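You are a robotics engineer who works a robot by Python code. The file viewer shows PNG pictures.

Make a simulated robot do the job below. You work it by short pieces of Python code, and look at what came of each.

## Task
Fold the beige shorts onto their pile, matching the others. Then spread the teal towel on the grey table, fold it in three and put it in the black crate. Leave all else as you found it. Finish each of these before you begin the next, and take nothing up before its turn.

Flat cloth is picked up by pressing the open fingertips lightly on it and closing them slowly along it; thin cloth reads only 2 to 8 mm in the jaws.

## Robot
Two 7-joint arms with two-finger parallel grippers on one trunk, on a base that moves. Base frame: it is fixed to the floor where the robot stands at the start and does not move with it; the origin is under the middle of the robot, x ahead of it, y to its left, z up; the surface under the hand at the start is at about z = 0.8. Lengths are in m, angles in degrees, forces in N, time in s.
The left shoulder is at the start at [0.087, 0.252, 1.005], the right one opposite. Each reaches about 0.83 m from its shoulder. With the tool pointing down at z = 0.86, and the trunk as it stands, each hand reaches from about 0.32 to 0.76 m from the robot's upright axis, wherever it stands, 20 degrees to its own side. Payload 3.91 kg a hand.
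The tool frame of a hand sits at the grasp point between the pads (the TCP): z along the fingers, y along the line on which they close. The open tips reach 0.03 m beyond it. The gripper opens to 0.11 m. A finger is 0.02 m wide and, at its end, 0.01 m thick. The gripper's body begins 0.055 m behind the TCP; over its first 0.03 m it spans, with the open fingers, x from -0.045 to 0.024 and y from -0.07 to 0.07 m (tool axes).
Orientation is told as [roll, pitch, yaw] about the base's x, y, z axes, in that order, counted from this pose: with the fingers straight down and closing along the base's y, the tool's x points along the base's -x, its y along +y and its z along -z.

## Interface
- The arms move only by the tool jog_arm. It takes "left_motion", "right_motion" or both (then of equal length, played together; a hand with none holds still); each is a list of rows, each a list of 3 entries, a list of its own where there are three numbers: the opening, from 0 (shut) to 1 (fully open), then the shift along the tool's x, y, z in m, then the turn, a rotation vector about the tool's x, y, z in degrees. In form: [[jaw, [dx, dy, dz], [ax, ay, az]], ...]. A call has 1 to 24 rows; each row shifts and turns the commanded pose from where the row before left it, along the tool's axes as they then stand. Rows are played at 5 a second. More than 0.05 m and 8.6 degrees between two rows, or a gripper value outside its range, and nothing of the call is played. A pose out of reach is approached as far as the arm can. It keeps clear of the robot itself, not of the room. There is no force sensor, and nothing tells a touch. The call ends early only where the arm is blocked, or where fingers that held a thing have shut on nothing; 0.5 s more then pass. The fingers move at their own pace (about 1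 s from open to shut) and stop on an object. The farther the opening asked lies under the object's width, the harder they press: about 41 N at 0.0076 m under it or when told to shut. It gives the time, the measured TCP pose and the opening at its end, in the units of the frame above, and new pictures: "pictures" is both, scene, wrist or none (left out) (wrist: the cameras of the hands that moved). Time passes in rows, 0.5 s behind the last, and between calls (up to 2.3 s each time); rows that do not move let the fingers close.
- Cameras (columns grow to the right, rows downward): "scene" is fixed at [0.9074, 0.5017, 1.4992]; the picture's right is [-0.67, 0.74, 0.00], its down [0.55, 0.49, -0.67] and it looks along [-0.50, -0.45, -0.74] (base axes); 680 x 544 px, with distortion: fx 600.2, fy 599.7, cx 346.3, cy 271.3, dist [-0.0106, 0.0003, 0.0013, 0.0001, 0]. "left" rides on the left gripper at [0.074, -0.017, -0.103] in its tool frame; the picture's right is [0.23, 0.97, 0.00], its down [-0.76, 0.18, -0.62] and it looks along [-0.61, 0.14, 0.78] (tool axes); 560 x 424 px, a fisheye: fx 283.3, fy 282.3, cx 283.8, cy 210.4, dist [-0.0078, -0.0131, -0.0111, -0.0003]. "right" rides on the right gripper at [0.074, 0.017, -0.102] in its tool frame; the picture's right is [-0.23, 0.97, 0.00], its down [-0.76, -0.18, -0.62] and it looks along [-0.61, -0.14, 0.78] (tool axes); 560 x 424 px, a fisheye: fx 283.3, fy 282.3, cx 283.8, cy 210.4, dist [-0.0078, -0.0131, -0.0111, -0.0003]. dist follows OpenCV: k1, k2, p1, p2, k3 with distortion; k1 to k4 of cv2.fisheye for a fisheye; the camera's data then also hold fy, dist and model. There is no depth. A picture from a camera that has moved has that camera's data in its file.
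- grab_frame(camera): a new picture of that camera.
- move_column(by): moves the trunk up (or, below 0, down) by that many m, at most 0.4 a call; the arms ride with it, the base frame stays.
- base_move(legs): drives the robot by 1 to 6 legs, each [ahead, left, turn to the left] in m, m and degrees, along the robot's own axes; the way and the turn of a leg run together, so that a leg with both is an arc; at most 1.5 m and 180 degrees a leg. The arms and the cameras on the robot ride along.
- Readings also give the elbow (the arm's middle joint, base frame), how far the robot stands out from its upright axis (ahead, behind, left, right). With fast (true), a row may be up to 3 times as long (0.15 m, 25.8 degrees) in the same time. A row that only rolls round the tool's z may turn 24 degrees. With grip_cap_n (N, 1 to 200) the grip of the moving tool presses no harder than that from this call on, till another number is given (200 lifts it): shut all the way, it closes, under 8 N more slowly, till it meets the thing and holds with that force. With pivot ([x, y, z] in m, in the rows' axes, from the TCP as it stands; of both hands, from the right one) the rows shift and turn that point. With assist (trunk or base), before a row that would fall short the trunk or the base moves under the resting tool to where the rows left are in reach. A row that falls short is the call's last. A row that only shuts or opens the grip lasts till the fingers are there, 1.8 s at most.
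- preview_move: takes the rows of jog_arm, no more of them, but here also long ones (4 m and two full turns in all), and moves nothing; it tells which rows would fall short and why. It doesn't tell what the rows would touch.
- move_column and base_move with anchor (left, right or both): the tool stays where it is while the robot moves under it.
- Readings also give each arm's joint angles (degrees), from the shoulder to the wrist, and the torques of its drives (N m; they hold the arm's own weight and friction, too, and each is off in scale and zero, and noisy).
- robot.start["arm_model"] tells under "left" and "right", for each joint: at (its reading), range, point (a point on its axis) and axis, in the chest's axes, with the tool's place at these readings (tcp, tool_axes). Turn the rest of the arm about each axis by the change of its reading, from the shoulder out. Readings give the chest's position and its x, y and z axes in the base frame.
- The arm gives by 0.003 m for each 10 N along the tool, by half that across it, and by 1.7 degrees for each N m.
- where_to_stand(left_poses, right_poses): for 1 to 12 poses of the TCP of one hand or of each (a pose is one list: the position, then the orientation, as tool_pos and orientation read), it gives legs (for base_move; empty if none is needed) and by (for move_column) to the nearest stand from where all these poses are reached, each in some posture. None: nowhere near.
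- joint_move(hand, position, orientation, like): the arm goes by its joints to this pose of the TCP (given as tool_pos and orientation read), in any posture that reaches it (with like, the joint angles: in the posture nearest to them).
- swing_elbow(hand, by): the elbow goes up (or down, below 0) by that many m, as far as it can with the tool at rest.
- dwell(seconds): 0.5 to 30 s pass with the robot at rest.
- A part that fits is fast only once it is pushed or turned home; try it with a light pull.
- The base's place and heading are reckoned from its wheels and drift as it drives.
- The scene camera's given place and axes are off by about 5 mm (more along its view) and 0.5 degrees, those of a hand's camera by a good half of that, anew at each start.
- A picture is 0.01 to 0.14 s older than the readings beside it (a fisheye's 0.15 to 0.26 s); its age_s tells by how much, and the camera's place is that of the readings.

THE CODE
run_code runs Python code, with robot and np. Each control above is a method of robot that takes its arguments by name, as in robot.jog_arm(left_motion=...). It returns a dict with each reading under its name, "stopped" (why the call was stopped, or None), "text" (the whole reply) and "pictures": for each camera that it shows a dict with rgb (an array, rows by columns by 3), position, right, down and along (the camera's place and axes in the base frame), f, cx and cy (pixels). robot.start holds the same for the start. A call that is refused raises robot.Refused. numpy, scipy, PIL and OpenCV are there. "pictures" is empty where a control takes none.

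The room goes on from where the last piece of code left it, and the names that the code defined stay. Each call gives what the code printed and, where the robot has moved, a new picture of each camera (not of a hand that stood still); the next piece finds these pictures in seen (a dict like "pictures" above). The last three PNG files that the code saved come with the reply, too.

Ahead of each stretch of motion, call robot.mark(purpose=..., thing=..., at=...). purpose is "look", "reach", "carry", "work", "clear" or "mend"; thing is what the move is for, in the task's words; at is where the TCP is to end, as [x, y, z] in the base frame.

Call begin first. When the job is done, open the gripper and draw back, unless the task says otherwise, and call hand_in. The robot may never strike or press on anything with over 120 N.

Request:
begin()

```text
The code runs in /workdir/runs/start0.
clock: 0.0
left_tool_pos: [0.4637, 0.1932, 1.0565]
left_orientation: [0.2, 0.5, 0.0]
left_finger_gap: 0.11
left_joint angles: [158.8, 40.6, -91.1, 101.2, -60.1, 105.1, -115.6]
left_joint torques: [21.84, -2.14, 5.04, -2.04, -0.14, 0.18, -0.16]
left_elbow: [0.3151, 0.4459, 1.154]
right_tool_pos: [0.3948, -0.1688, 1.0189]
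right_orientation: [0.4, -0.2, 0.2]
right_finger_gap: 0.11
right_joint angles: [155.3, 43.4, -85.6, 118.8, -58.7, 100.1, -101.0]
right_joint torques: [12.83, -3.26, 6.26, -3.49, -0.03, 0.02, 0.0]
right_elbow: [0.3129, -0.4591, 1.1379]
trunk travel left (down, up): [-0.264, 0.25]
robot x, y, heading: [0.0013, -0.0006, -0.0]
stands out: [0.51, 0.32, 0.52, 0.52]
chest position: [0.0705, -0.0001, 1.0168]
chest axes: [[0.8145, 0.0, -0.5802], [0.0, 1.0, 0.0], [0.5802, 0.0, 0.8145]]
at 0 s; pictures: scene, right, left
```

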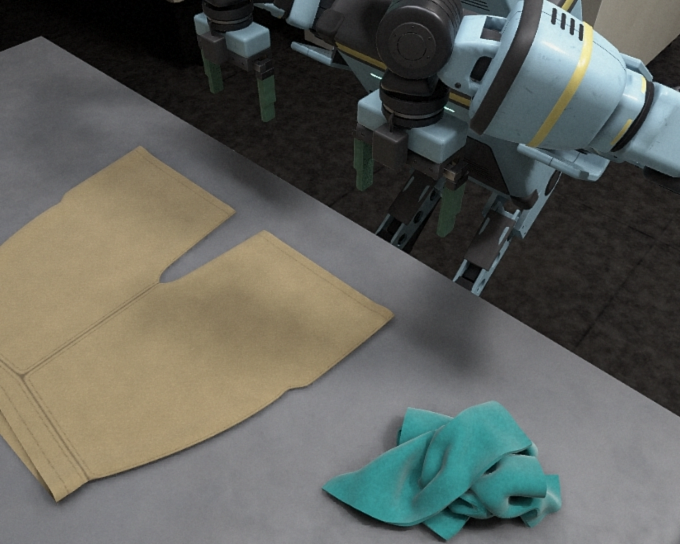

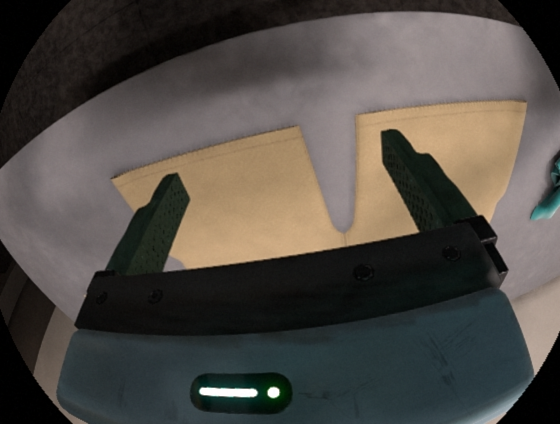

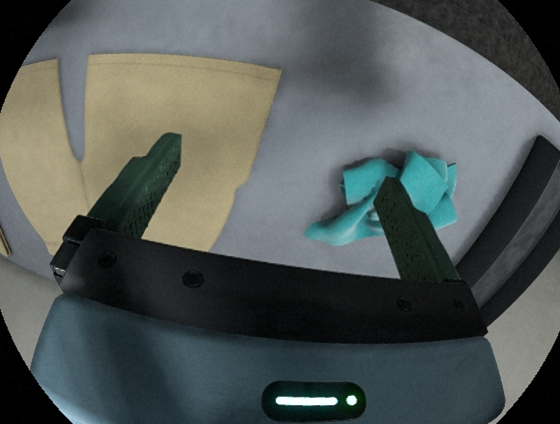

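```python
import pprint, cv2
from PIL import Image
s=robot.start
for k,v in s.items():
    if k!='pictures': print(k, ':', v)
for c,p in s['pictures'].items():
    print(c,{k:v for k,v in p.items() if k!='rgb'})
    im=Image.fromarray(p['rgb']); im=im.resize((im.width*2,im.height*2),Image.LANCZOS); im.save(f'{c}0.png')
print([x for x in dir(robot) if not x.startswith('_')])
```

```text
stopped : None
text : clock: 0.0
left_tool_pos: [0.4637, 0.1932, 1.0565]
left_orientation: [0.2, 0.5, 0.0]
left_finger_gap: 0.11
left_joint angles: [158.8, 40.6, -91.1, 101.2, -60.1, 105.1, -115.6]
left_joint torques: [21.84, -2.14, 5.04, -2.04, -0.14, 0.18, -0.16]
left_elbow: [0.3151, 0.4459, 1.154]
right_tool_pos: [0.3948, -0.1688, 1.0189]
right_orientation: [0.4, -0.2, 0.2]
right_finger_gap: 0.11
right_joint angles: [155.3, 43.4, -85.6, 118.8, -58.7, 100.1, -101.0]
right_joint torques: [12.83, -3.26, 6.26, -3.49, -0.03, 0.02, 0.0]
right_elbow: [0.3129, -0.4591, 1.1379]
trunk travel left (down, up): [-0.264, 0.25]
robot x, y, heading: [0.0013, -0.0006, -0.0]
stands out: [0.51, 0.32, 0.52, 0.52]
chest position: [0.0705, -0.0001, 1.0168]
chest axes: [[0.8145, 0.0, -0.5802], [0.0, 1.0, 0.0], [0.5802, 0.0, 0.8145]]
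clock : 0.0
left_tool_pos : [0.4637, 0.1932, 1.0565]
left_orientation : [0.2, 0.5, 0.0]
left_finger_gap : 0.11
left_joint angles : [158.8, 40.6, -91.1, 101.2, -60.1, 105.1, -115.6]
left_joint torques : [21.84, -2.14, 5.04, -2.04, -0.14, 0.18, -0.16]
left_elbow : [0.3151, 0.4459, 1.154]
right_tool_pos : [0.3948, -0.1688, 1.0189]
right_orientation : [0.4, -0.2, 0.2]
right_finger_gap : 0.11
right_joint angles : [155.3, 43.4, -85.6, 118.8, -58.7, 100.1, -101.0]
right_joint torques : [12.83, -3.26, 6.26, -3.49, -0.03, 0.02, 0.0]
right_elbow : [0.3129, -0.4591, 1.1379]
trunk travel left (down, up) : [-0.264, 0.25]
robot x, y, heading : [0.0013, -0.0006, -0.0]
stands out : [0.51, 0.32, 0.52, 0.52]
chest position : [0.0705, -0.0001, 1.0168]
chest axes : [[0.8145, 0.0, -0.5802], [0.0, 1.0, 0.0], [0.5802, 0.0, 0.8145]]
arm_model : {'left': {'at': [158.8, 40.57, -91.06, 101.21, -60.12, 105.08, -115.62], 'range': [[-66.0, 170.0], [-23.0, 147.0], [-147.0, 147.0], [2.0, 144.0], [-164.0, 164.0], [-115.0, 115.0], [-172.0, 172.0]], 'point': [[0.02, 0.182, 0.0], [0.02, 0.252, 0.0], [0.0474, 0.3169, 0.0707], [0.119, 0.4457, 0.2537], [0.1476, 0.3747, 0.3223], [0.1882, 0.1927, 0.4164], [0.2197, 0.1928, 0.3713]], 'axis': [[0.0, -1.0, 0.0], [-0.9323, 0.0, 0.3616], [-0.2747, -0.6504, -0.7082], [0.9278, 0.0141, -0.3728], [-0.1942, 0.8714, -0.4505], [0.7383, 0.4322, 0.5177], [-0.5731, -0.0027, 0.8195]], 'slides': [False, False, False, False, False, False, False], 'tcp': [0.2971, 0.1932, 0.2607], 'tool_axes': [[-0.8195, 0.0002, -0.5731], [-0.0014, 1.0, 0.0023], [0.5731, 0.0027, -0.8195]]}, 'right': {'at': [155.32, 43.42, -85.62, 118.83, -58.69, 100.12, -100.97], 'range': [[-66.0, 170.0], [-23.0, 147.0], [-147.0, 147.0], [2.0, 144.0], [-164.0, 164.0], [-115.0, 115.0], [-172.0, 172.0]], 'point': [[0.02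, -0.182, 0.0], [0.02, -0.252, 0.0], [0.0503, -0.3206, 0.0659], [0.1274, -0.459, 0.2393], [0.1428, -0.3717, 0.2912], [0.152, -0.1699, 0.3445], [0.184, -0.1696, 0.2998]], 'axis': [[0.0, -1.0, 0.0], [0.9086, 0.0, -0.4176], [0.3033, -0.6874, 0.6599], [-0.9279, -0.0555, 0.3686], [0.0436, 0.9659, 0.2553], [-0.7986, 0.1873, -0.572], [0.5833, 0.0064, -0.8122]], 'slides': [False, False, False, False, False, False, False], 'tcp': [0.2628, -0.1687, 0.1902], 'tool_axes': [[-0.8122, -0.003, -0.5833], [-0.0061, 1.0, 0.0034], [0.5833, 0.0064, -0.8122]]}}
scene {'position': array([0.9074, 0.5017, 1.4992]), 'right': array([-0.6671,  0.745 ,  0.    ]), 'down': array([ 0.5512,  0.4936, -0.6727]), 'along': array([-0.5011, -0.4487, -0.74  ]), 'f': 600.2, 'cx': 346.3, 'cy': 271.3, 'fy': 599.7, 'dist': array([-0.0106,  0.0003,  0.0013,  0.0001,  0.    ]), 'model': 'radial', 'age_s': 0.044}
right {'position': array([ 0.3216, -0.1528,  1.1212]), 'right': array([0.2246, 0.9744, 0.0067]), 'down': array([ 0.7591, -0.1793,  0.6258]), 'along': array([ 0.611 , -0.1354, -0.78  ]), 'f': 283.3, 'cx': 283.8, 'cy': 210.4, 'fy': 282.3, 'dist': array([-0.0078, -0.0131, -0.0111, -0.0003]), 'model': 'fisheye', 'age_s': 0.185}
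left {'position': array([0.3911, 0.1768, 1.16  ]), 'right': array([-0.2268,  0.974 ,  0.004 ]), 'down': array([0.7665, 0.176 , 0.6176]), 'along': array([ 0.6008,  0.1431, -0.7864]), 'f': 283.3, 'cx': 283.8, 'cy': 210.4, 'fy': 282.3, 'dist': array([-0.0078, -0.0131, -0.0111, -0.0003]), 'model': 'fisheye', 'age_s': 0.183}
['Refused', 'start']
at 0 s; pictures: scene0.png, right0.png, left0.png
```

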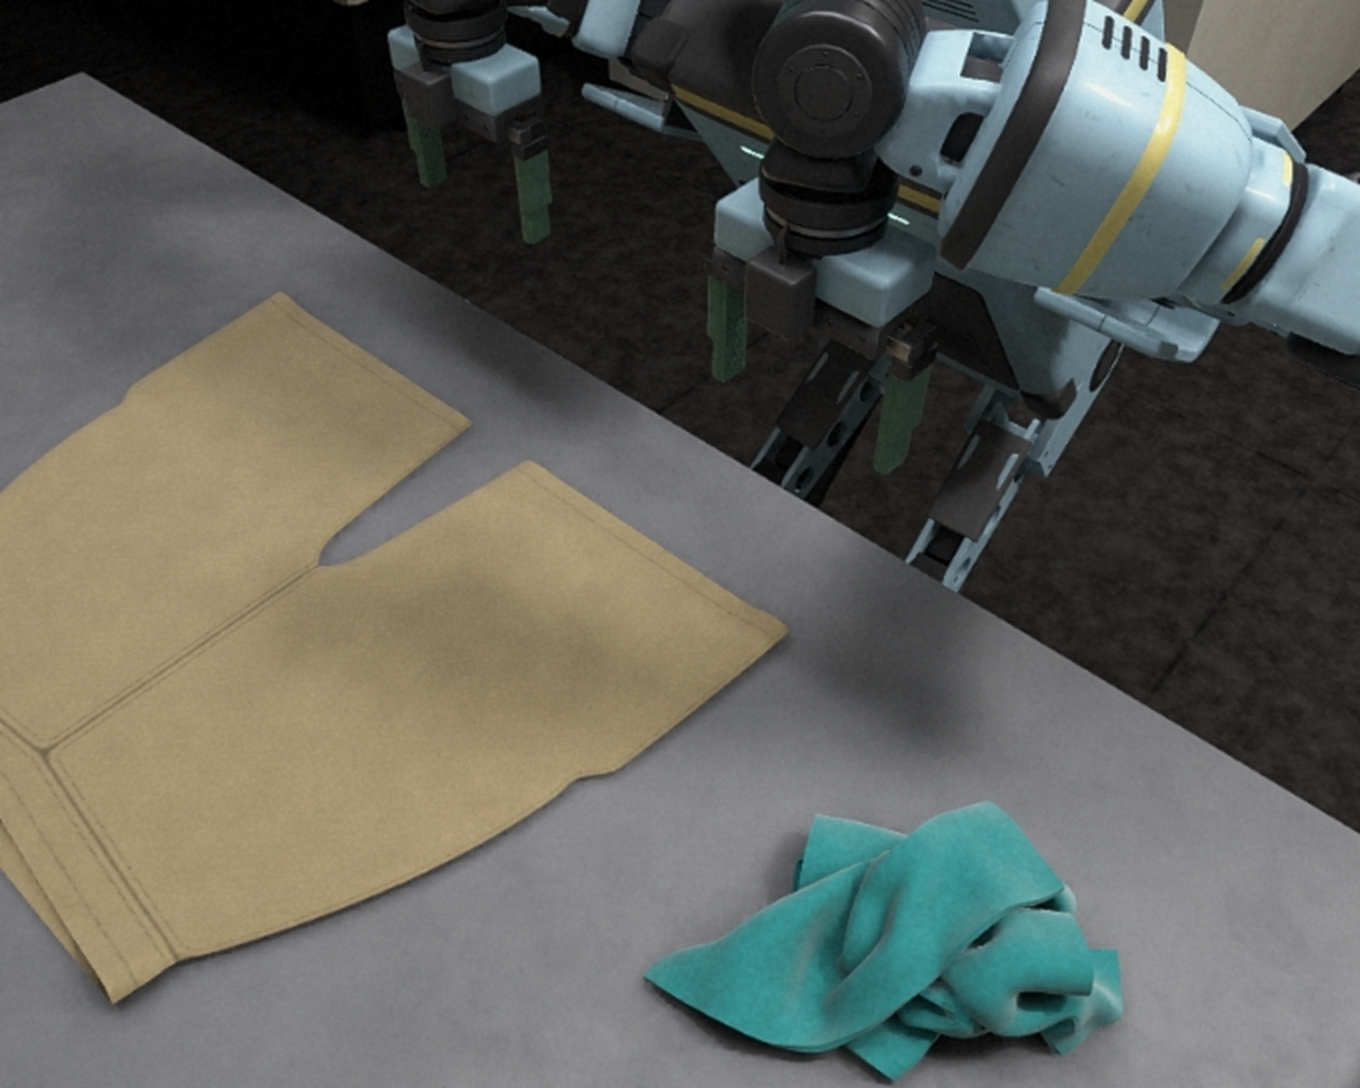

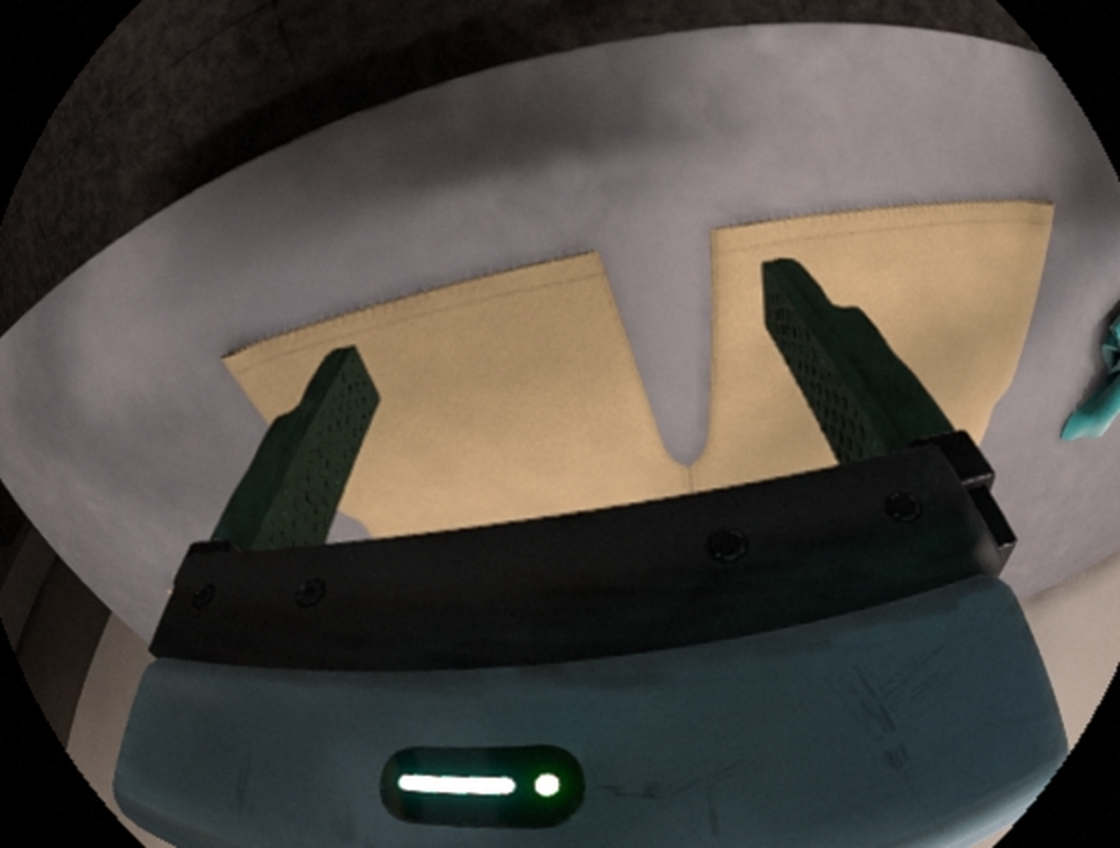

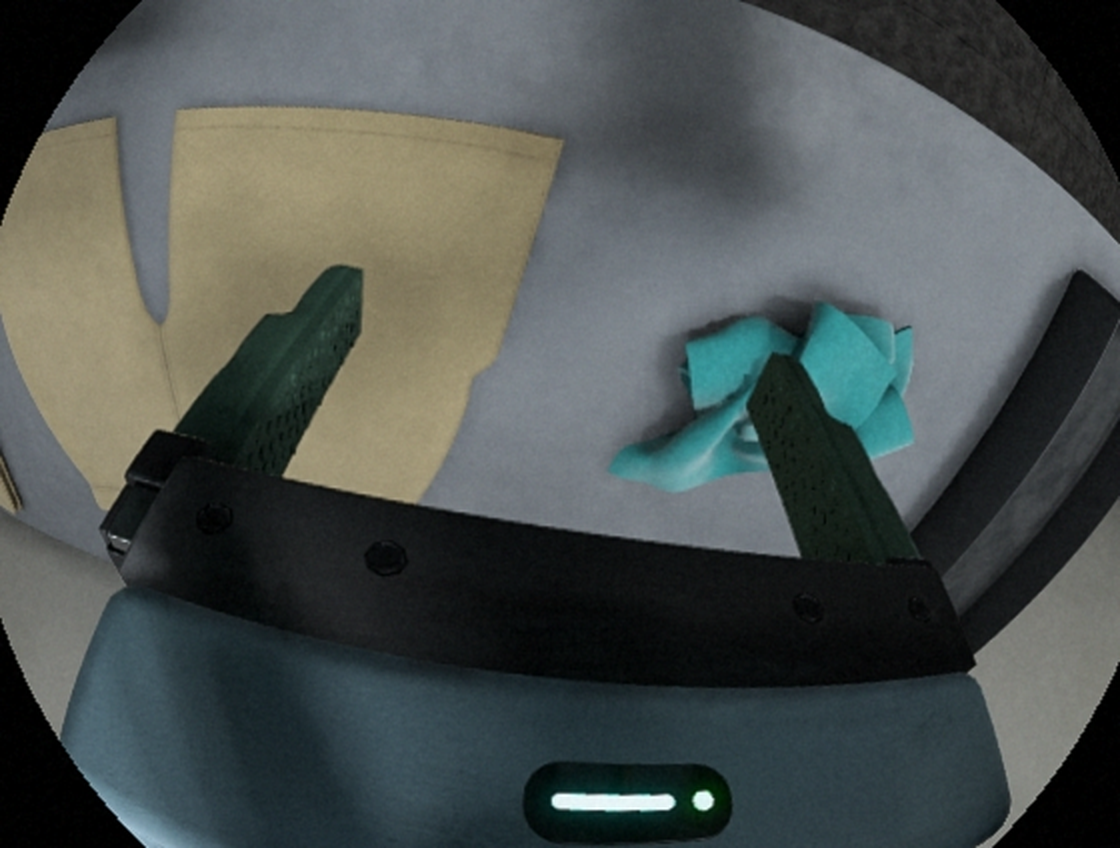

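```python
from scipy.spatial.transform import Rotation as Rot
from PIL import ImageDraw
def camR(p): return np.array([p['right'],p['down'],p['along']],float)
def proj(p,P):
    P=np.atleast_2d(np.array(P,float))
    Q=(P-p['position'])@camR(p).T
    d=np.array(p['dist'],float)
    if p['model']=='fisheye':
        r=np.hypot(Q[:,0],Q[:,1]); th=np.arctan2(r,Q[:,2])
        td=th*(1+d[0]*th**2+d[1]*th**4+d[2]*th**6+d[3]*th**8)
        sc=td/np.maximum(r,1e-9)
        u=p['f']*Q[:,0]*sc+p['cx']; v=p['fy']*Q[:,1]*sc+p['cy']
        bad=th>1.35
    else:
        x=Q[:,0]/Q[:,2]; y=Q[:,1]/Q[:,2]; r2=x*x+y*y
        k=1+d[0]*r2+d[1]*r2**2+d[4]*r2**3
        xd=x*k+2*d[2]*x*y+d[3]*(r2+2*x*x); yd=y*k+d[2]*(r2+2*y*y)+2*d[3]*x*y
        u=p['f']*xd+p['cx']; v=p['fy']*yd+p['cy']
        bad=(Q[:,2]<=0.01)|(r2>3)
    u=np.where(bad,-1000,u); v=np.where(bad,-1000,v)
    return np.stack([u,v],1)
def ray(p,uv):
    u,v=uv; d=np.array(p['dist'],float)
    xd=(u-p['cx'])/p['f']; yd=(v-p['cy'])/p['fy']
    if p['model']=='fisheye':
        td=np.hypot(xd,yd); th=td
        for _ in range(50):
            f=th*(1+d[0]*th**2+d[1]*th**4+d[2]*th**6+d[3]*th**8)-td
            df=1+3*d[0]*th**2+5*d[1]*th**4+7*d[2]*th**6+9*d[3]*th**8
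            th-=f/df
        q=np.array([np.sin(th)*xd/max(td,1e-9),np.sin(th)*yd/max(td,1e-9),np.cos(th)])
    else:
        K=np.array([[p['f'],0,p['cx']],[0,p['fy'],p['cy']],[0,0,1]])
        x,y=cv2.undistortPoints(np.array([[[u,v]]],float),K,d)[0,0]
        q=np.array([x,y,1]); q/=np.linalg.norm(q)
    return camR(p).T@q
def hit(p,uv,z=0.8):
    r=ray(p,uv); t=(z-p['position'][2])/r[2]; return p['position']+t*r
def tri(obs):
    A=np.zeros((3,3)); b=np.zeros(3)
    for p,uv in obs:
        r=ray(p,uv); M=np.eye(3)-np.outer(r,r); A+=M; b+=M@p['position']
    X=np.linalg.solve(A,b)
    return X,[float(np.linalg.norm(proj(p,X)[0]-uv).round(1)) for p,uv in obs]
def ortho(p,x0=0.2,x1=1.2,y0=-0.9,y1=0.9,z=0.8,res=0.0015,grid=0.1,name=None):
    xs=np.arange(x1,x0,-res); ys=np.arange(y1,y0,-res)
    X,Y=np.meshgrid(xs,ys,indexing='ij')
    uv=proj(p,np.stack([X.ravel(),Y.ravel(),np.full(X.size,z)],1))
    im=cv2.remap(p['rgb'],uv[:,0].reshape(X.shape).astype(np.float32),uv[:,1].reshape(X.shape).astype(np.float32),cv2.INTER_CUBIC)
    if name:
        I=Image.fromarray(im); D=ImageDraw.Draw(I,'RGBA')
        if grid:
            for x in np.arange(np.ceil(x0/grid-1e-6)*grid,x1+1e-9,grid):
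                r=(x1-x)/res; D.line([(0,r),(I.width,r)],fill=(255,255,0,70)); D.text((2,r),f'{x:.2f}',fill=(255,255,0,255))
            for y in np.arange(np.ceil(y0/grid-1e-6)*grid,y1+1e-9,grid):
                c=(y1-y)/res; D.line([(c,0),(c,I.height)],fill=(255,255,0,70)); D.text((c+2,I.height-12),f'{y:.2f}',fill=(255,255,0,255))
        I.save(name)
    return im
def crop(p,box,k=4,name='crop.png',gain=1.0):
    im=p['rgb'] if isinstance(p,dict) else p
    im=np.clip(im.astype(float)*gain,0,255).astype(np.uint8)
    I=Image.fromarray(im).crop(box); I=I.resize((I.width*k,I.height*k),Image.LANCZOS)
    D=ImageDraw.Draw(I,'RGBA'); st=20 if (box[2]-box[0])<300 else 50
    for u in range((box[0]//st+1)*st,box[2],st):
        c=(u-box[0]+.5)*k; D.line([(c,0),(c,8)],fill=(255,255,0,255)); D.text((c+2,8),str(u),fill=(255,255,0,255))
    for v in range((box[1]//st+1)*st,box[3],st):
        c=(v-box[1]+.5)*k; D.line([(0,c),(8,c)],fill=(255,255,0,255)); D.text((10,c-5),str(v),fill=(255,255,0,255))
    I.save(name)
P0=robot.start['pictures']
for c in P0: ortho(P0[c],name=f'o_{c}.png')
S,L,R=P0['scene'],P0['left'],P0['right']
for nm,obs in dict(hemLout=[(S,(394.5,316)),(L,(281.5,70)),(R,(526.5,102))],hemLin=[(S,(265,230)),(L,(88.5,55)),(R,(355.5,115))],hemRin=[(S,(235,211.5)),(L,(58,58.5)),(R,(299,125.5))],hemRout=[(S,(140.5,146)),(R,(110.5,178))],crotch=[(S,(159.5,282)),(L,(80,162)),(R,(344.5,232))]).items():
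    print(nm,tri(obs))
```

```text
hemLout (array([0.45073557, 0.19142392, 0.8037277 ]), [2.6, 2.0, 2.2])
hemLin (array([ 0.45205556, -0.09153827,  0.79710327]), [1.1, 2.1, 1.6])
hemRin (array([ 0.45373811, -0.16335071,  0.79597049]), [0.9, 1.4, 2.6])
hemRout (array([ 0.45180125, -0.45147857,  0.79547144]), [1.2, 1.4])
crotch (array([ 0.64222137, -0.12560576,  0.79722405]), [0.3, 0.5, 0.8])
at 0 s; pictures: o_scene.png, o_right.png, o_left.png
```

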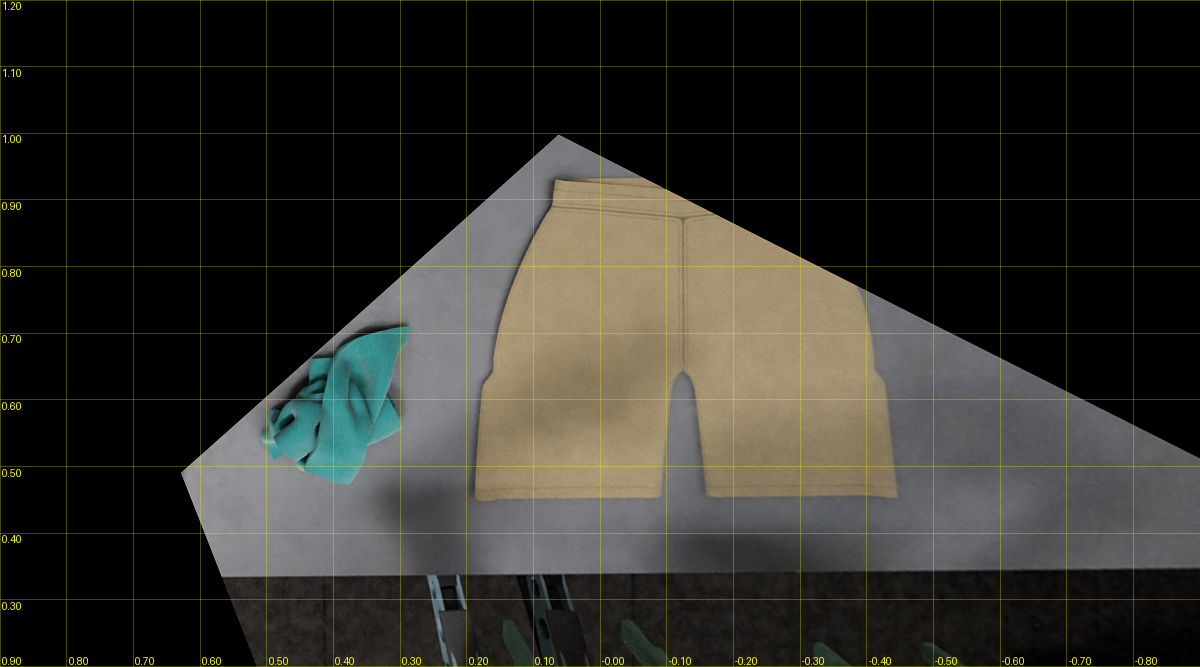

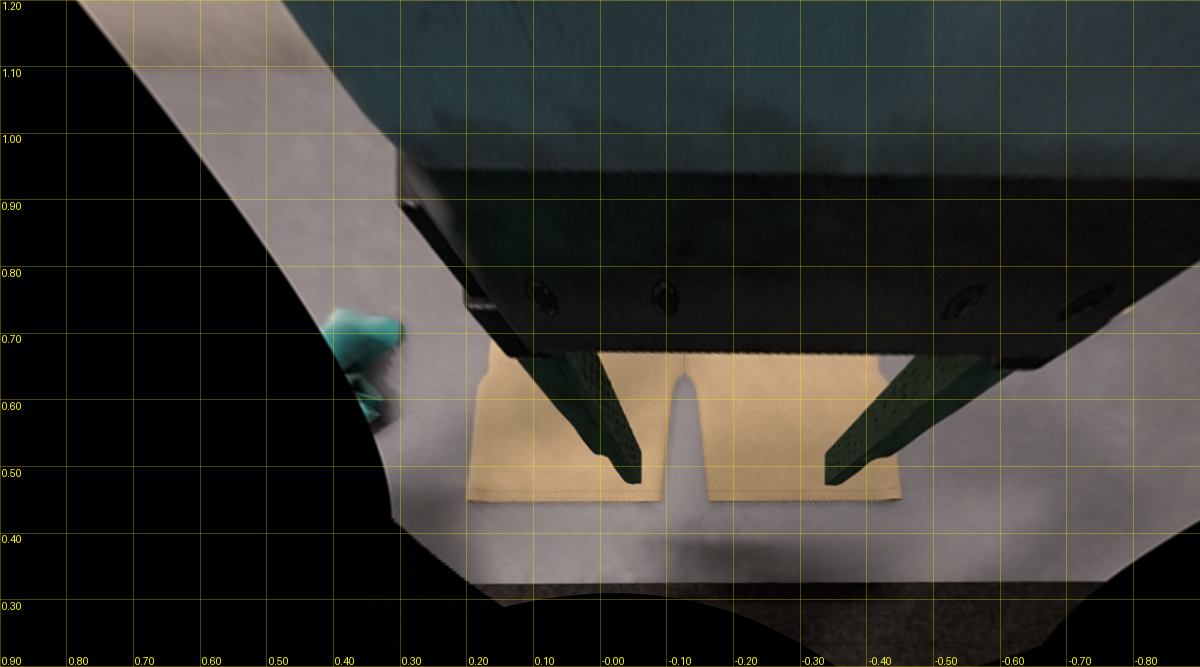

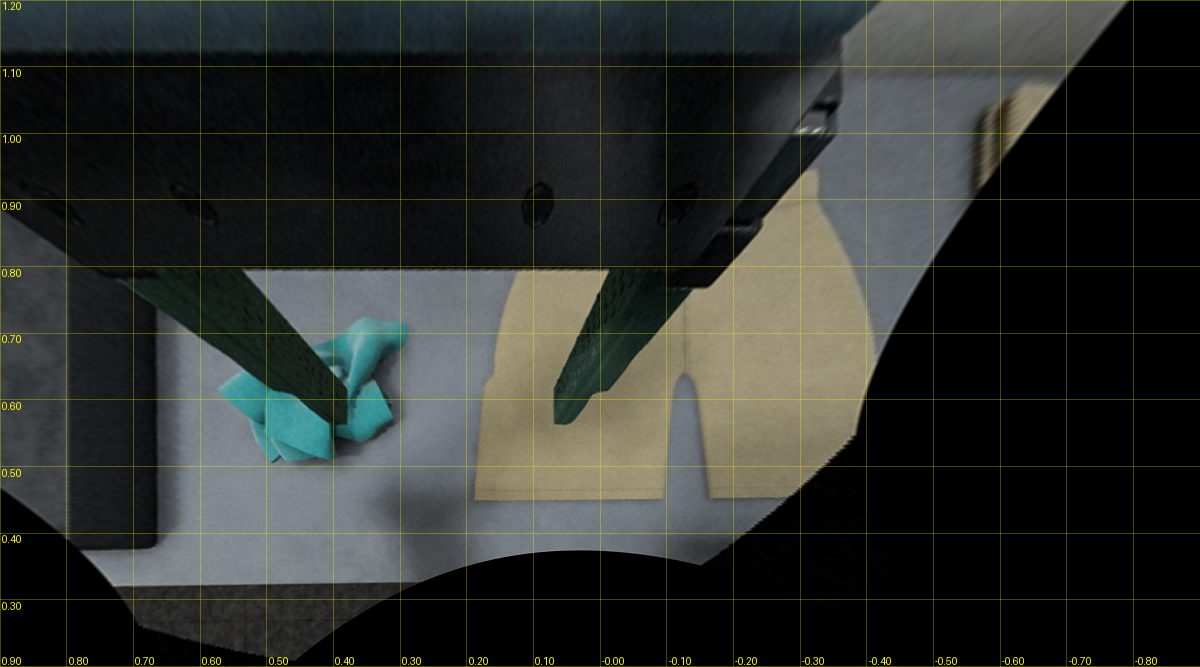

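```python
from scipy.spatial.transform import Slerp
R0=np.array([[-1,0,0],[0,1,0],[0,0,-1.]])
def ori2R(o): return Rot.from_euler('xyz',o,degrees=True).as_matrix()@R0
def R2ori(Rm): return Rot.from_matrix(Rm@R0.T).as_euler('xyz',degrees=True)
last=dict(robot.start)
cmd={h:[np.array(last[h+'_tool_pos']),ori2R(last[h+'_orientation']),1.0] for h in ('left','right')}
def sync(h=None,r=None):
    r=r or last
    for hh in ([h] if h else ('left','right')):
        cmd[hh][0]=np.array(r[hh+'_tool_pos']); cmd[hh][1]=ori2R(r[hh+'_orientation'])
def rows_from(start,poses):
    p,Rm=start[0].copy(),start[1].copy(); rows=[]
    for (q,Q,j) in poses:
        d=Rm.T@(np.array(q)-p); a=Rot.from_matrix(Rm.T@Q).as_rotvec(degrees=True)
        rows.append([float(j),[float(x) for x in d],[float(x) for x in a]]); p,Rm=np.array(q,float),Q
    return rows
def show(r):
    print('t',r['clock'],'stopped',r['stopped'],'base',r.get('robot x, y, heading'),'chest',r.get('chest position'))
    for h in ('left','right'):
        print(' ',h,r[h+'_tool_pos'],r[h+'_orientation'],'gap',r[h+'_finger_gap'],'q',r[h+'_joint angles'],'elbow',r[h+'_elbow'],'tau',r[h+'_joint torques'])
def camfor(h,pos,Rm):
    p0=P0[h]; Rs=ori2R(robot.start[h+'_orientation']); ps=np.array(robot.start[h+'_tool_pos'])
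    T=Rm@Rs.T; q=dict(p0); q['position']=np.array(pos)+T@(p0['position']-ps)
    for k in ('right','down','along'): q[k]=T@p0[k]
    return q
def prev(left=None,right=None):
    kw={}
    for h,w in (('left',left),('right',right)):
        if w is not None:
            kw[h+'_motion']=rows_from(cmd[h],[(p,o if np.ndim(o)==2 else ori2R(o),j) for p,o,j in w])
    r=robot.preview_move(**kw); return r['text']
pos=[0.58,-0.52,1.08]; o=[0,-22,-28]
c=camfor('right',pos,ori2R(o)); print(c['position'])
print(proj(c,[[0.7,-0.56,0.8],[1.03,-0.56,0.84],[1.03,-0.9,0.84],[0.7,-0.9,0.84]]).round())
print(prev(right=[(pos,o,1)]))
print(robot.where_to_stand(left_poses=[[0.9,0.05,0.83,0,0,0]],right_poses=[[0.48,0.15,0.83,0,0,0]]))
print(robot.where_to_stand(left_poses=[[0.9,0.05,0.83,0,0,0]])['text'])
```

```text
[ 0.49449823 -0.45531708  1.14771334]
[[300.  75.]
 [395. 188.]
 [277. 240.]
 [167. 196.]]
every row is in reach
{'stopped': None, 'text': 'legs: [[0.225, 0.075, 0.0], [0.0, 0.0, -15.0]]\nby: 0.1', 'legs': [[0.225, 0.075, 0.0], [0.0, 0.0, -15.0]], 'by': 0.1, 'pictures': {}}
legs: [[0.3, -0.15, 0.0]]
by: 0.1
at 0 s; pictures: scene
```

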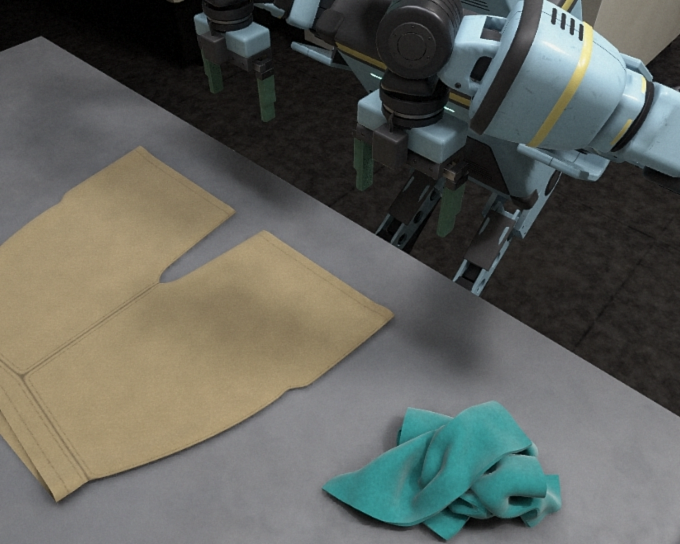

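```python
from scipy.interpolate import PchipInterpolator
LOG=[]
def asR(o): return np.array(o,float) if np.ndim(o)==2 else ori2R(o)
def build(wp,v=0.045,w=7.5,ease=True,minrows=1,smooth=True):
    """wp: {hand:[(pos,ori,jaw),...]} same count for both hands -> {hand:[poses]}"""
    K={h:[(cmd[h][0],cmd[h][1],cmd[h][2])]+[(np.array(p,float),asR(o),j) for p,o,j in W] for h,W in wp.items()}
    n=len(next(iter(K.values())))
    c=[max(1e-3,max(max(np.linalg.norm(k[i+1][0]-k[i][0])/v,np.degrees(Rot.from_matrix(k[i][1].T@k[i+1][1]).magnitude())/w) for k in K.values())) for i in range(n-1)]
    T=np.concatenate([[0],np.cumsum(c)])
    N=max(minrows,int(np.ceil(T[-1]+(1.0 if ease and T[-1]>1.5 else 0))))
    while True:
        if ease and N>=3:
            wt=np.ones(N); wt[0]=0.55; wt[-1]=0.45
        else: wt=np.ones(N)
        t=np.cumsum(wt)/wt.sum()*T[-1]; t[-1]=T[-1]; t=np.minimum(t,T[-1])
        out={}; ok=True
        for h,k in K.items():
            Pp=np.array([a[0] for a in k])
            pp=PchipInterpolator(T,Pp)(t) if (smooth and n>2) else np.stack([np.interp(t,T,Pp[:,i]) for i in range(3)],1)
            rr=Slerp(T,Rot.from_matrix(np.array([a[1] for a in k])))(t).as_matrix()
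            jj=np.interp(t,T,[a[2] for a in k])
            out[h]=list(zip(pp,rr,jj))
            for r in rows_from(cmd[h],out[h]):
                if np.linalg.norm(r[1])>0.0495 or np.linalg.norm(r[2])>8.5: ok=False
        if ok: return out
        N+=1
def play(poses,pictures='none',verbose=True,**kw):
    global last
    n=len(next(iter(poses.values()))); i=0
    nch=int(np.ceil(n/24)); sz=int(np.ceil(n/nch))
    while i<n:
        ch={h:P[i:i+sz] for h,P in poses.items()}
        a={h+'_motion':rows_from(cmd[h],P) for h,P in ch.items()}
        i+=sz
        if pictures!='none' and i>=n: a['pictures']=pictures
        r=robot.jog_arm(**a,**kw); last=r; LOG.append(r)
        for h,P in ch.items(): cmd[h]=[np.array(P[-1][0]),P[-1][1],P[-1][2]]
        err={h:np.round(np.array(r[h+'_tool_pos'])-cmd[h][0],4) for h in ch}
        if r['stopped'] or max(np.linalg.norm(e) for e in err.values())>0.012:
            print('!!',r['text']); print('err',err); sync(); raise RuntimeError('move ended short')
    if verbose: show(r); print('  err',err)
    return r
def go(left=None,right=None,v=0.045,w=7.5,ease=True,minrows=1,smooth=True,**kw):
    wp={h:W for h,W in (('left',left),('right',right)) if W is not None}
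    return play(build(wp,v,w,ease,minrows,smooth),**kw)
pos=[0.58,-0.52,1.08]
robot.mark(purpose='look',thing='pile of folded shorts',at=pos)
r=go(right=[(pos,[0,-27,-28],1)])
A1=robot.grab_frame(camera='right')['pictures']['right']
crop(A1,(100,0,460,290),3,'c1.png')
ortho(A1,0.55,1.15,-1.1,-0.3,z=0.83,res=0.0008,grid=0.05,name='o1.png');
```

```text
t 2.5 stopped None base [0.0012, -0.0006, -0.0] chest [0.0704, 0.0001, 1.0176]
  left [0.4637, 0.1933, 1.0564] [0.2, 0.5, 0.0] gap 0.11 q [158.7, 40.6, -91.1, 101.3, -60.2, 105.0, -115.6] elbow [0.3139, 0.446, 1.155] tau [22.69, -1.83, 5.92, -1.83, -0.06, 0.21, -0.09]
  right [0.58, -0.52, 1.08] [0.1, -26.7, -27.8] gap 0.11 q [156.4, 62.7, -91.0, 78.2, -99.6, 98.7, -140.7] elbow [0.241, -0.5341, 1.0978] tau [13.69, -7.27, 6.77, -0.39, -0.43, -0.37, 0.04]
  err {'right': array([0., 0., 0.])}
at 2 s; pictures: scene, right, c1.png, o1.png
```

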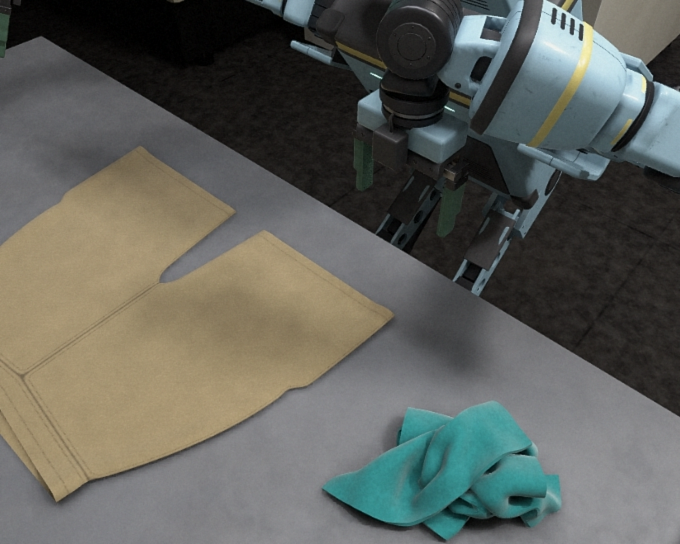

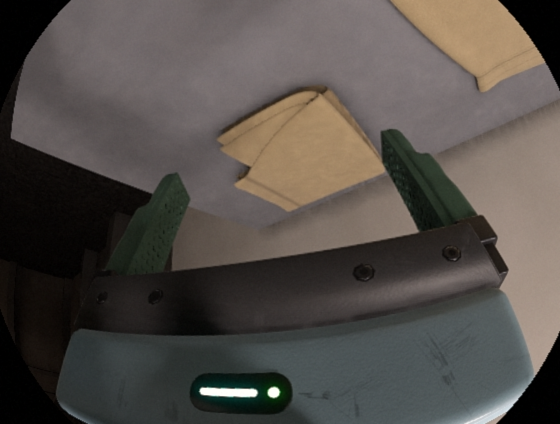

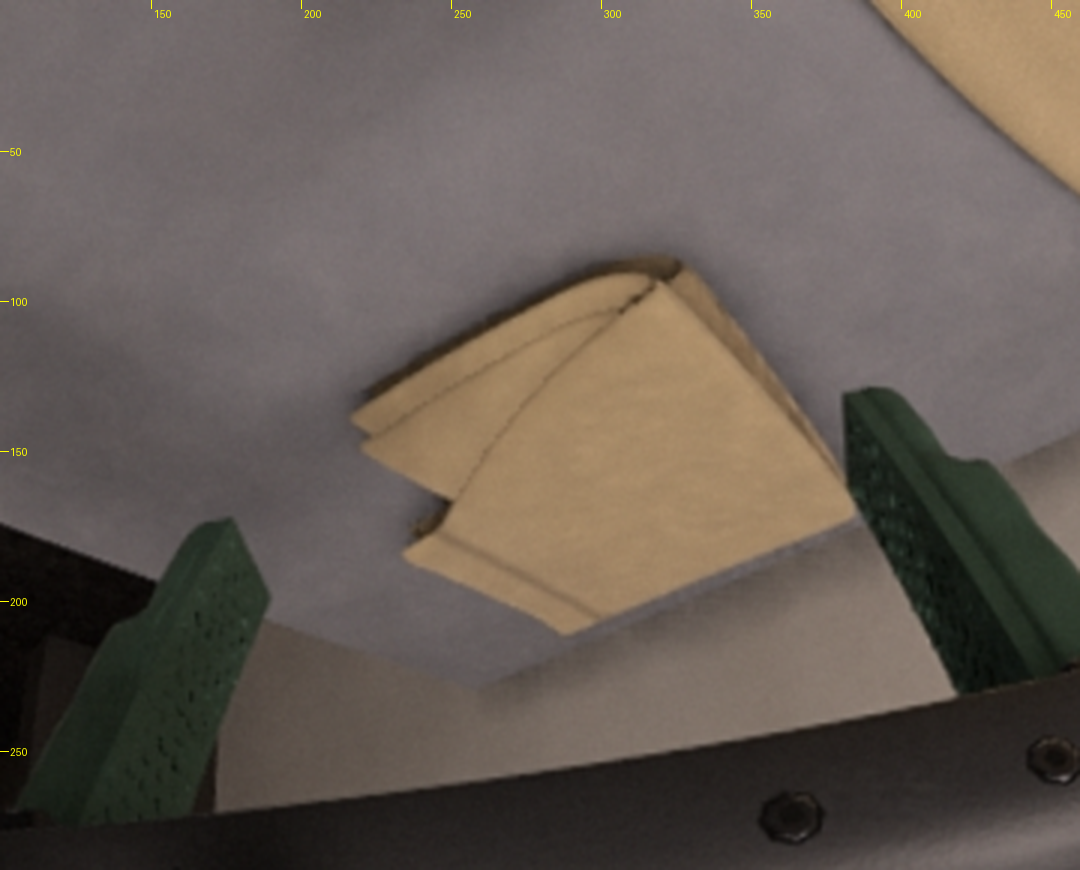

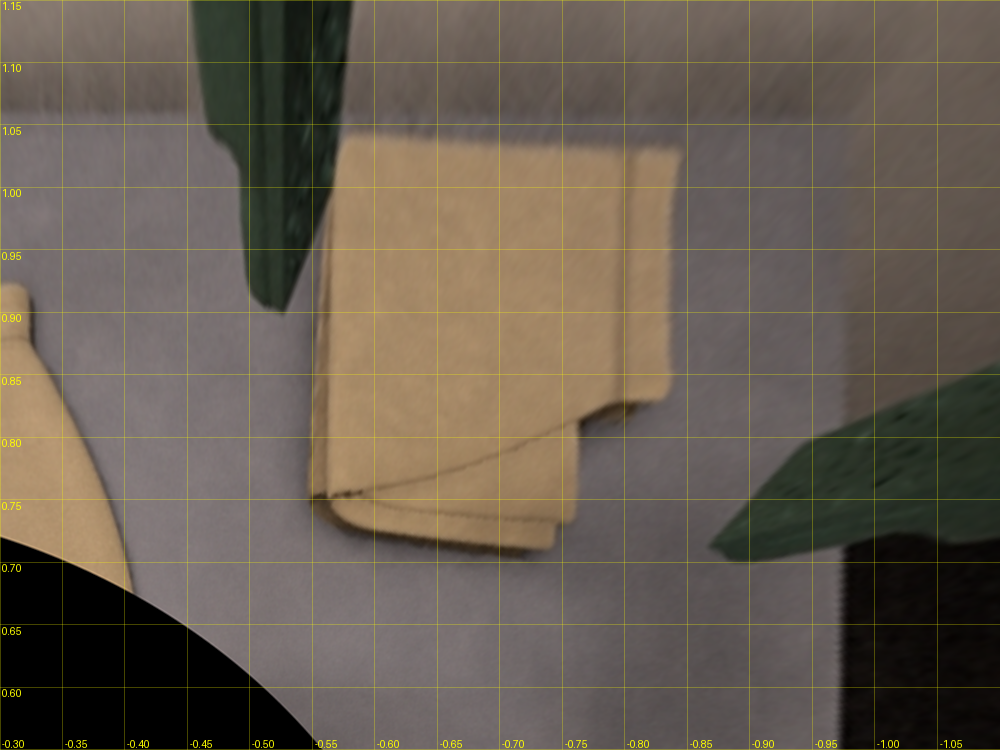

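```python
def avg(cam,n=4):
    ps=[robot.grab_frame(camera=cam)['pictures'][cam] for _ in range(n)]
    p=dict(ps[-1]); p['rgb']=np.mean([q['rgb'].astype(float) for q in ps],0).round().astype(np.uint8); return p
A1=avg('right',6)
crop(A1,(200,70,400,230),6,'c1.png',gain=1.4)
crop(P0['left'],(0,200,60,280),10,'c2.png',gain=1.4)
ortho(A1,0.3,1.2,-1.2,0.2,z=0.8,res=0.0012,grid=0.1,name='o1.png');
```

```text
at 2 s; pictures: c1.png, c2.png, o1.png
```

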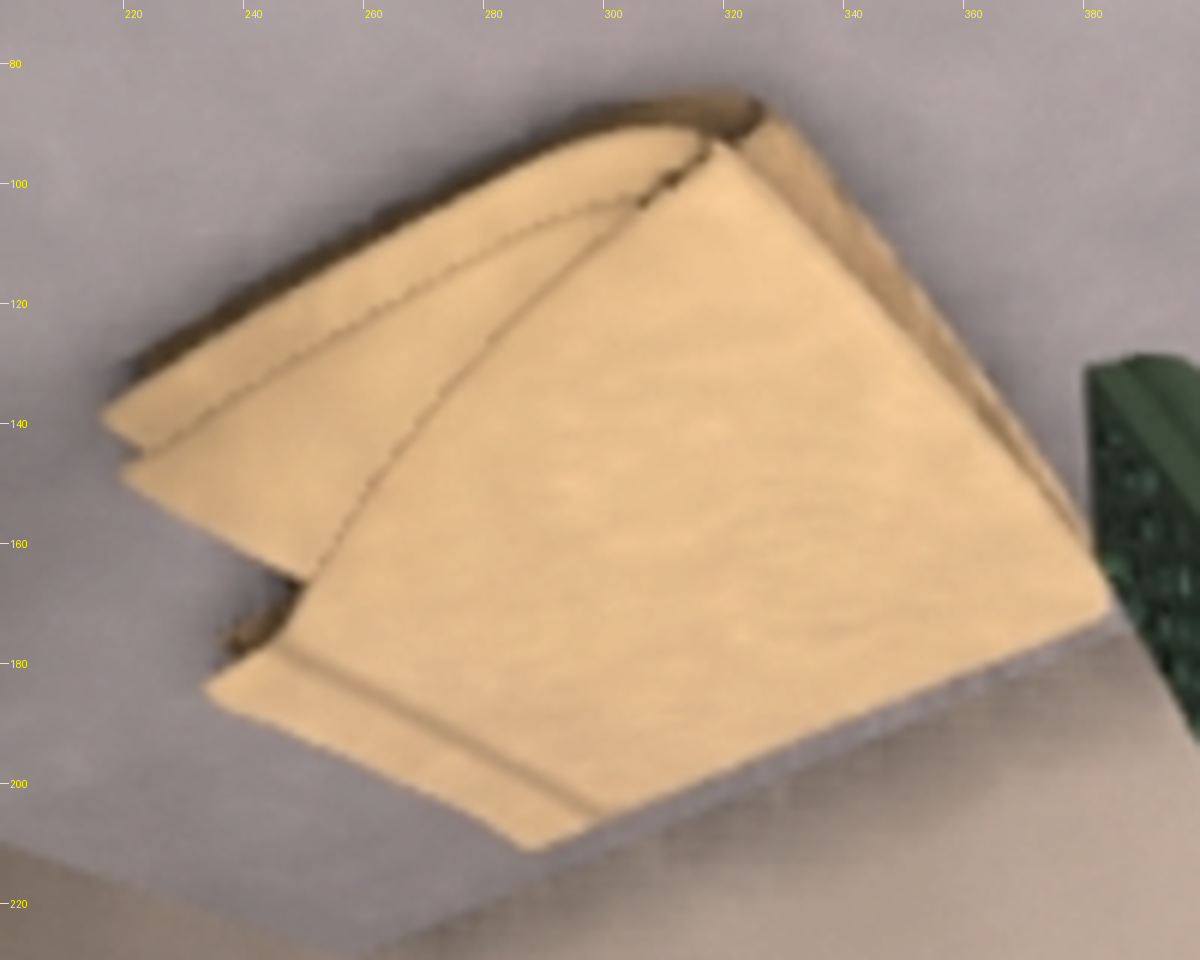

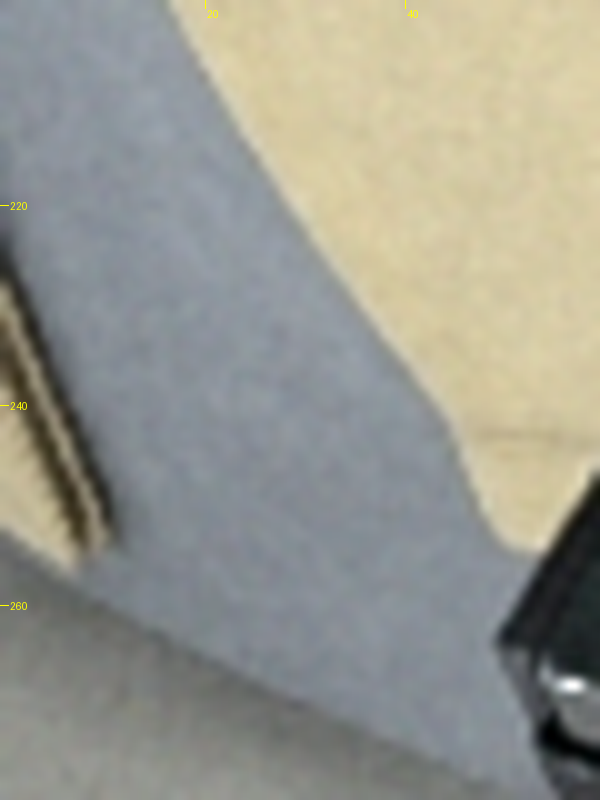

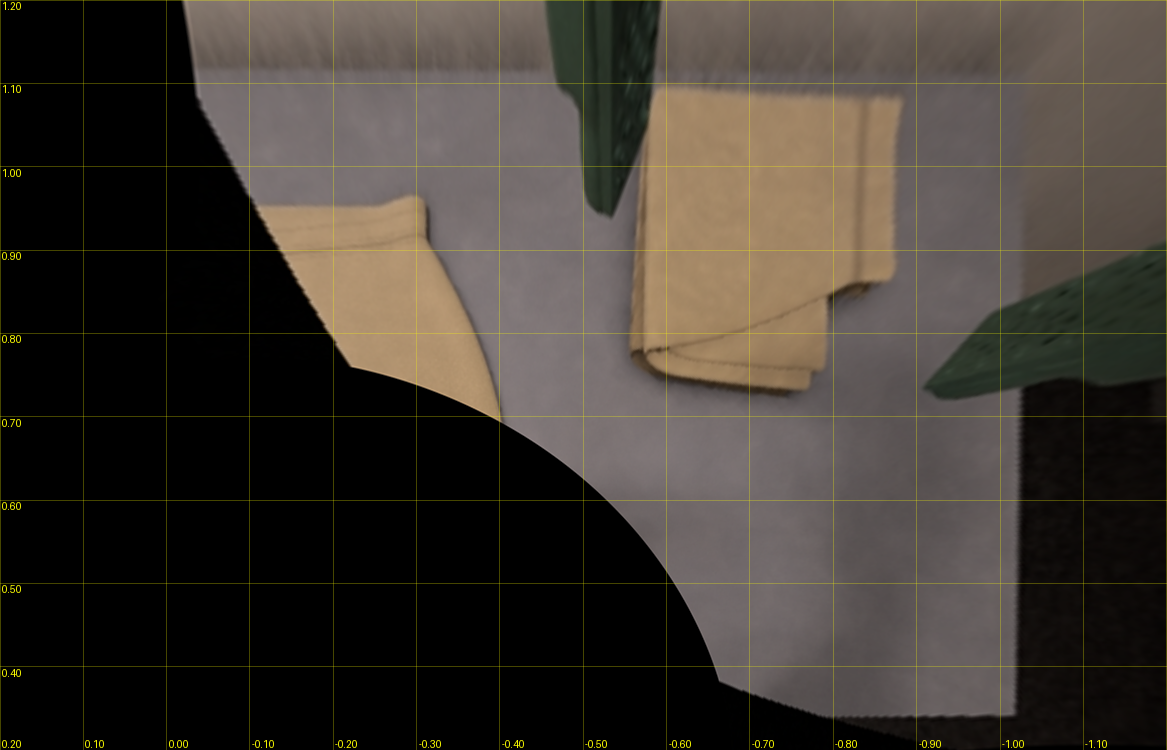

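```python
S1=avg('scene',6)
crop(S1,(300,60,600,320),4,'c1.png',gain=1.8)
g=(np.clip(A1['rgb']/255.,0,1)**0.5*255).astype(np.uint8)
crop(g,(0,0,560,424),2,'c2.png')
g=(np.clip(P0['right']['rgb']/255.,0,1)**0.5*255).astype(np.uint8)
crop(g,(0,0,560,424),2,'c3.png')
print(last['text'])
```

```text
clock: 2.5
left_tool_pos: [0.4637, 0.1933, 1.0564]
left_orientation: [0.2, 0.5, 0.0]
left_finger_gap: 0.11
left_joint angles: [158.7, 40.6, -91.1, 101.3, -60.2, 105.0, -115.6]
left_joint torques: [22.69, -1.83, 5.92, -1.83, -0.06, 0.21, -0.09]
left_elbow: [0.3139, 0.446, 1.155]
right_tool_pos: [0.58, -0.52, 1.08]
right_orientation: [0.1, -26.7, -27.8]
right_finger_gap: 0.11
right_joint angles: [156.4, 62.7, -91.0, 78.2, -99.6, 98.7, -140.7]
right_joint torques: [13.69, -7.27, 6.77, -0.39, -0.43, -0.37, 0.04]
right_elbow: [0.241, -0.5341, 1.0978]
right joints allow a turn about the tool's z of: [310.0, -30.0]
trunk travel left (down, up): [-0.264, 0.25]
robot x, y, heading: [0.0012, -0.0006, -0.0]
stands out: [0.63, 0.32, 0.52, 0.6]
chest position: [0.0704, 0.0001, 1.0176]
chest axes: [[0.815, 0.0, -0.5795], [0.0, 1.0, -0.0001], [0.5795, 0.0001, 0.815]]
at 2 s; pictures: c1.png, c2.png, c3.png
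```

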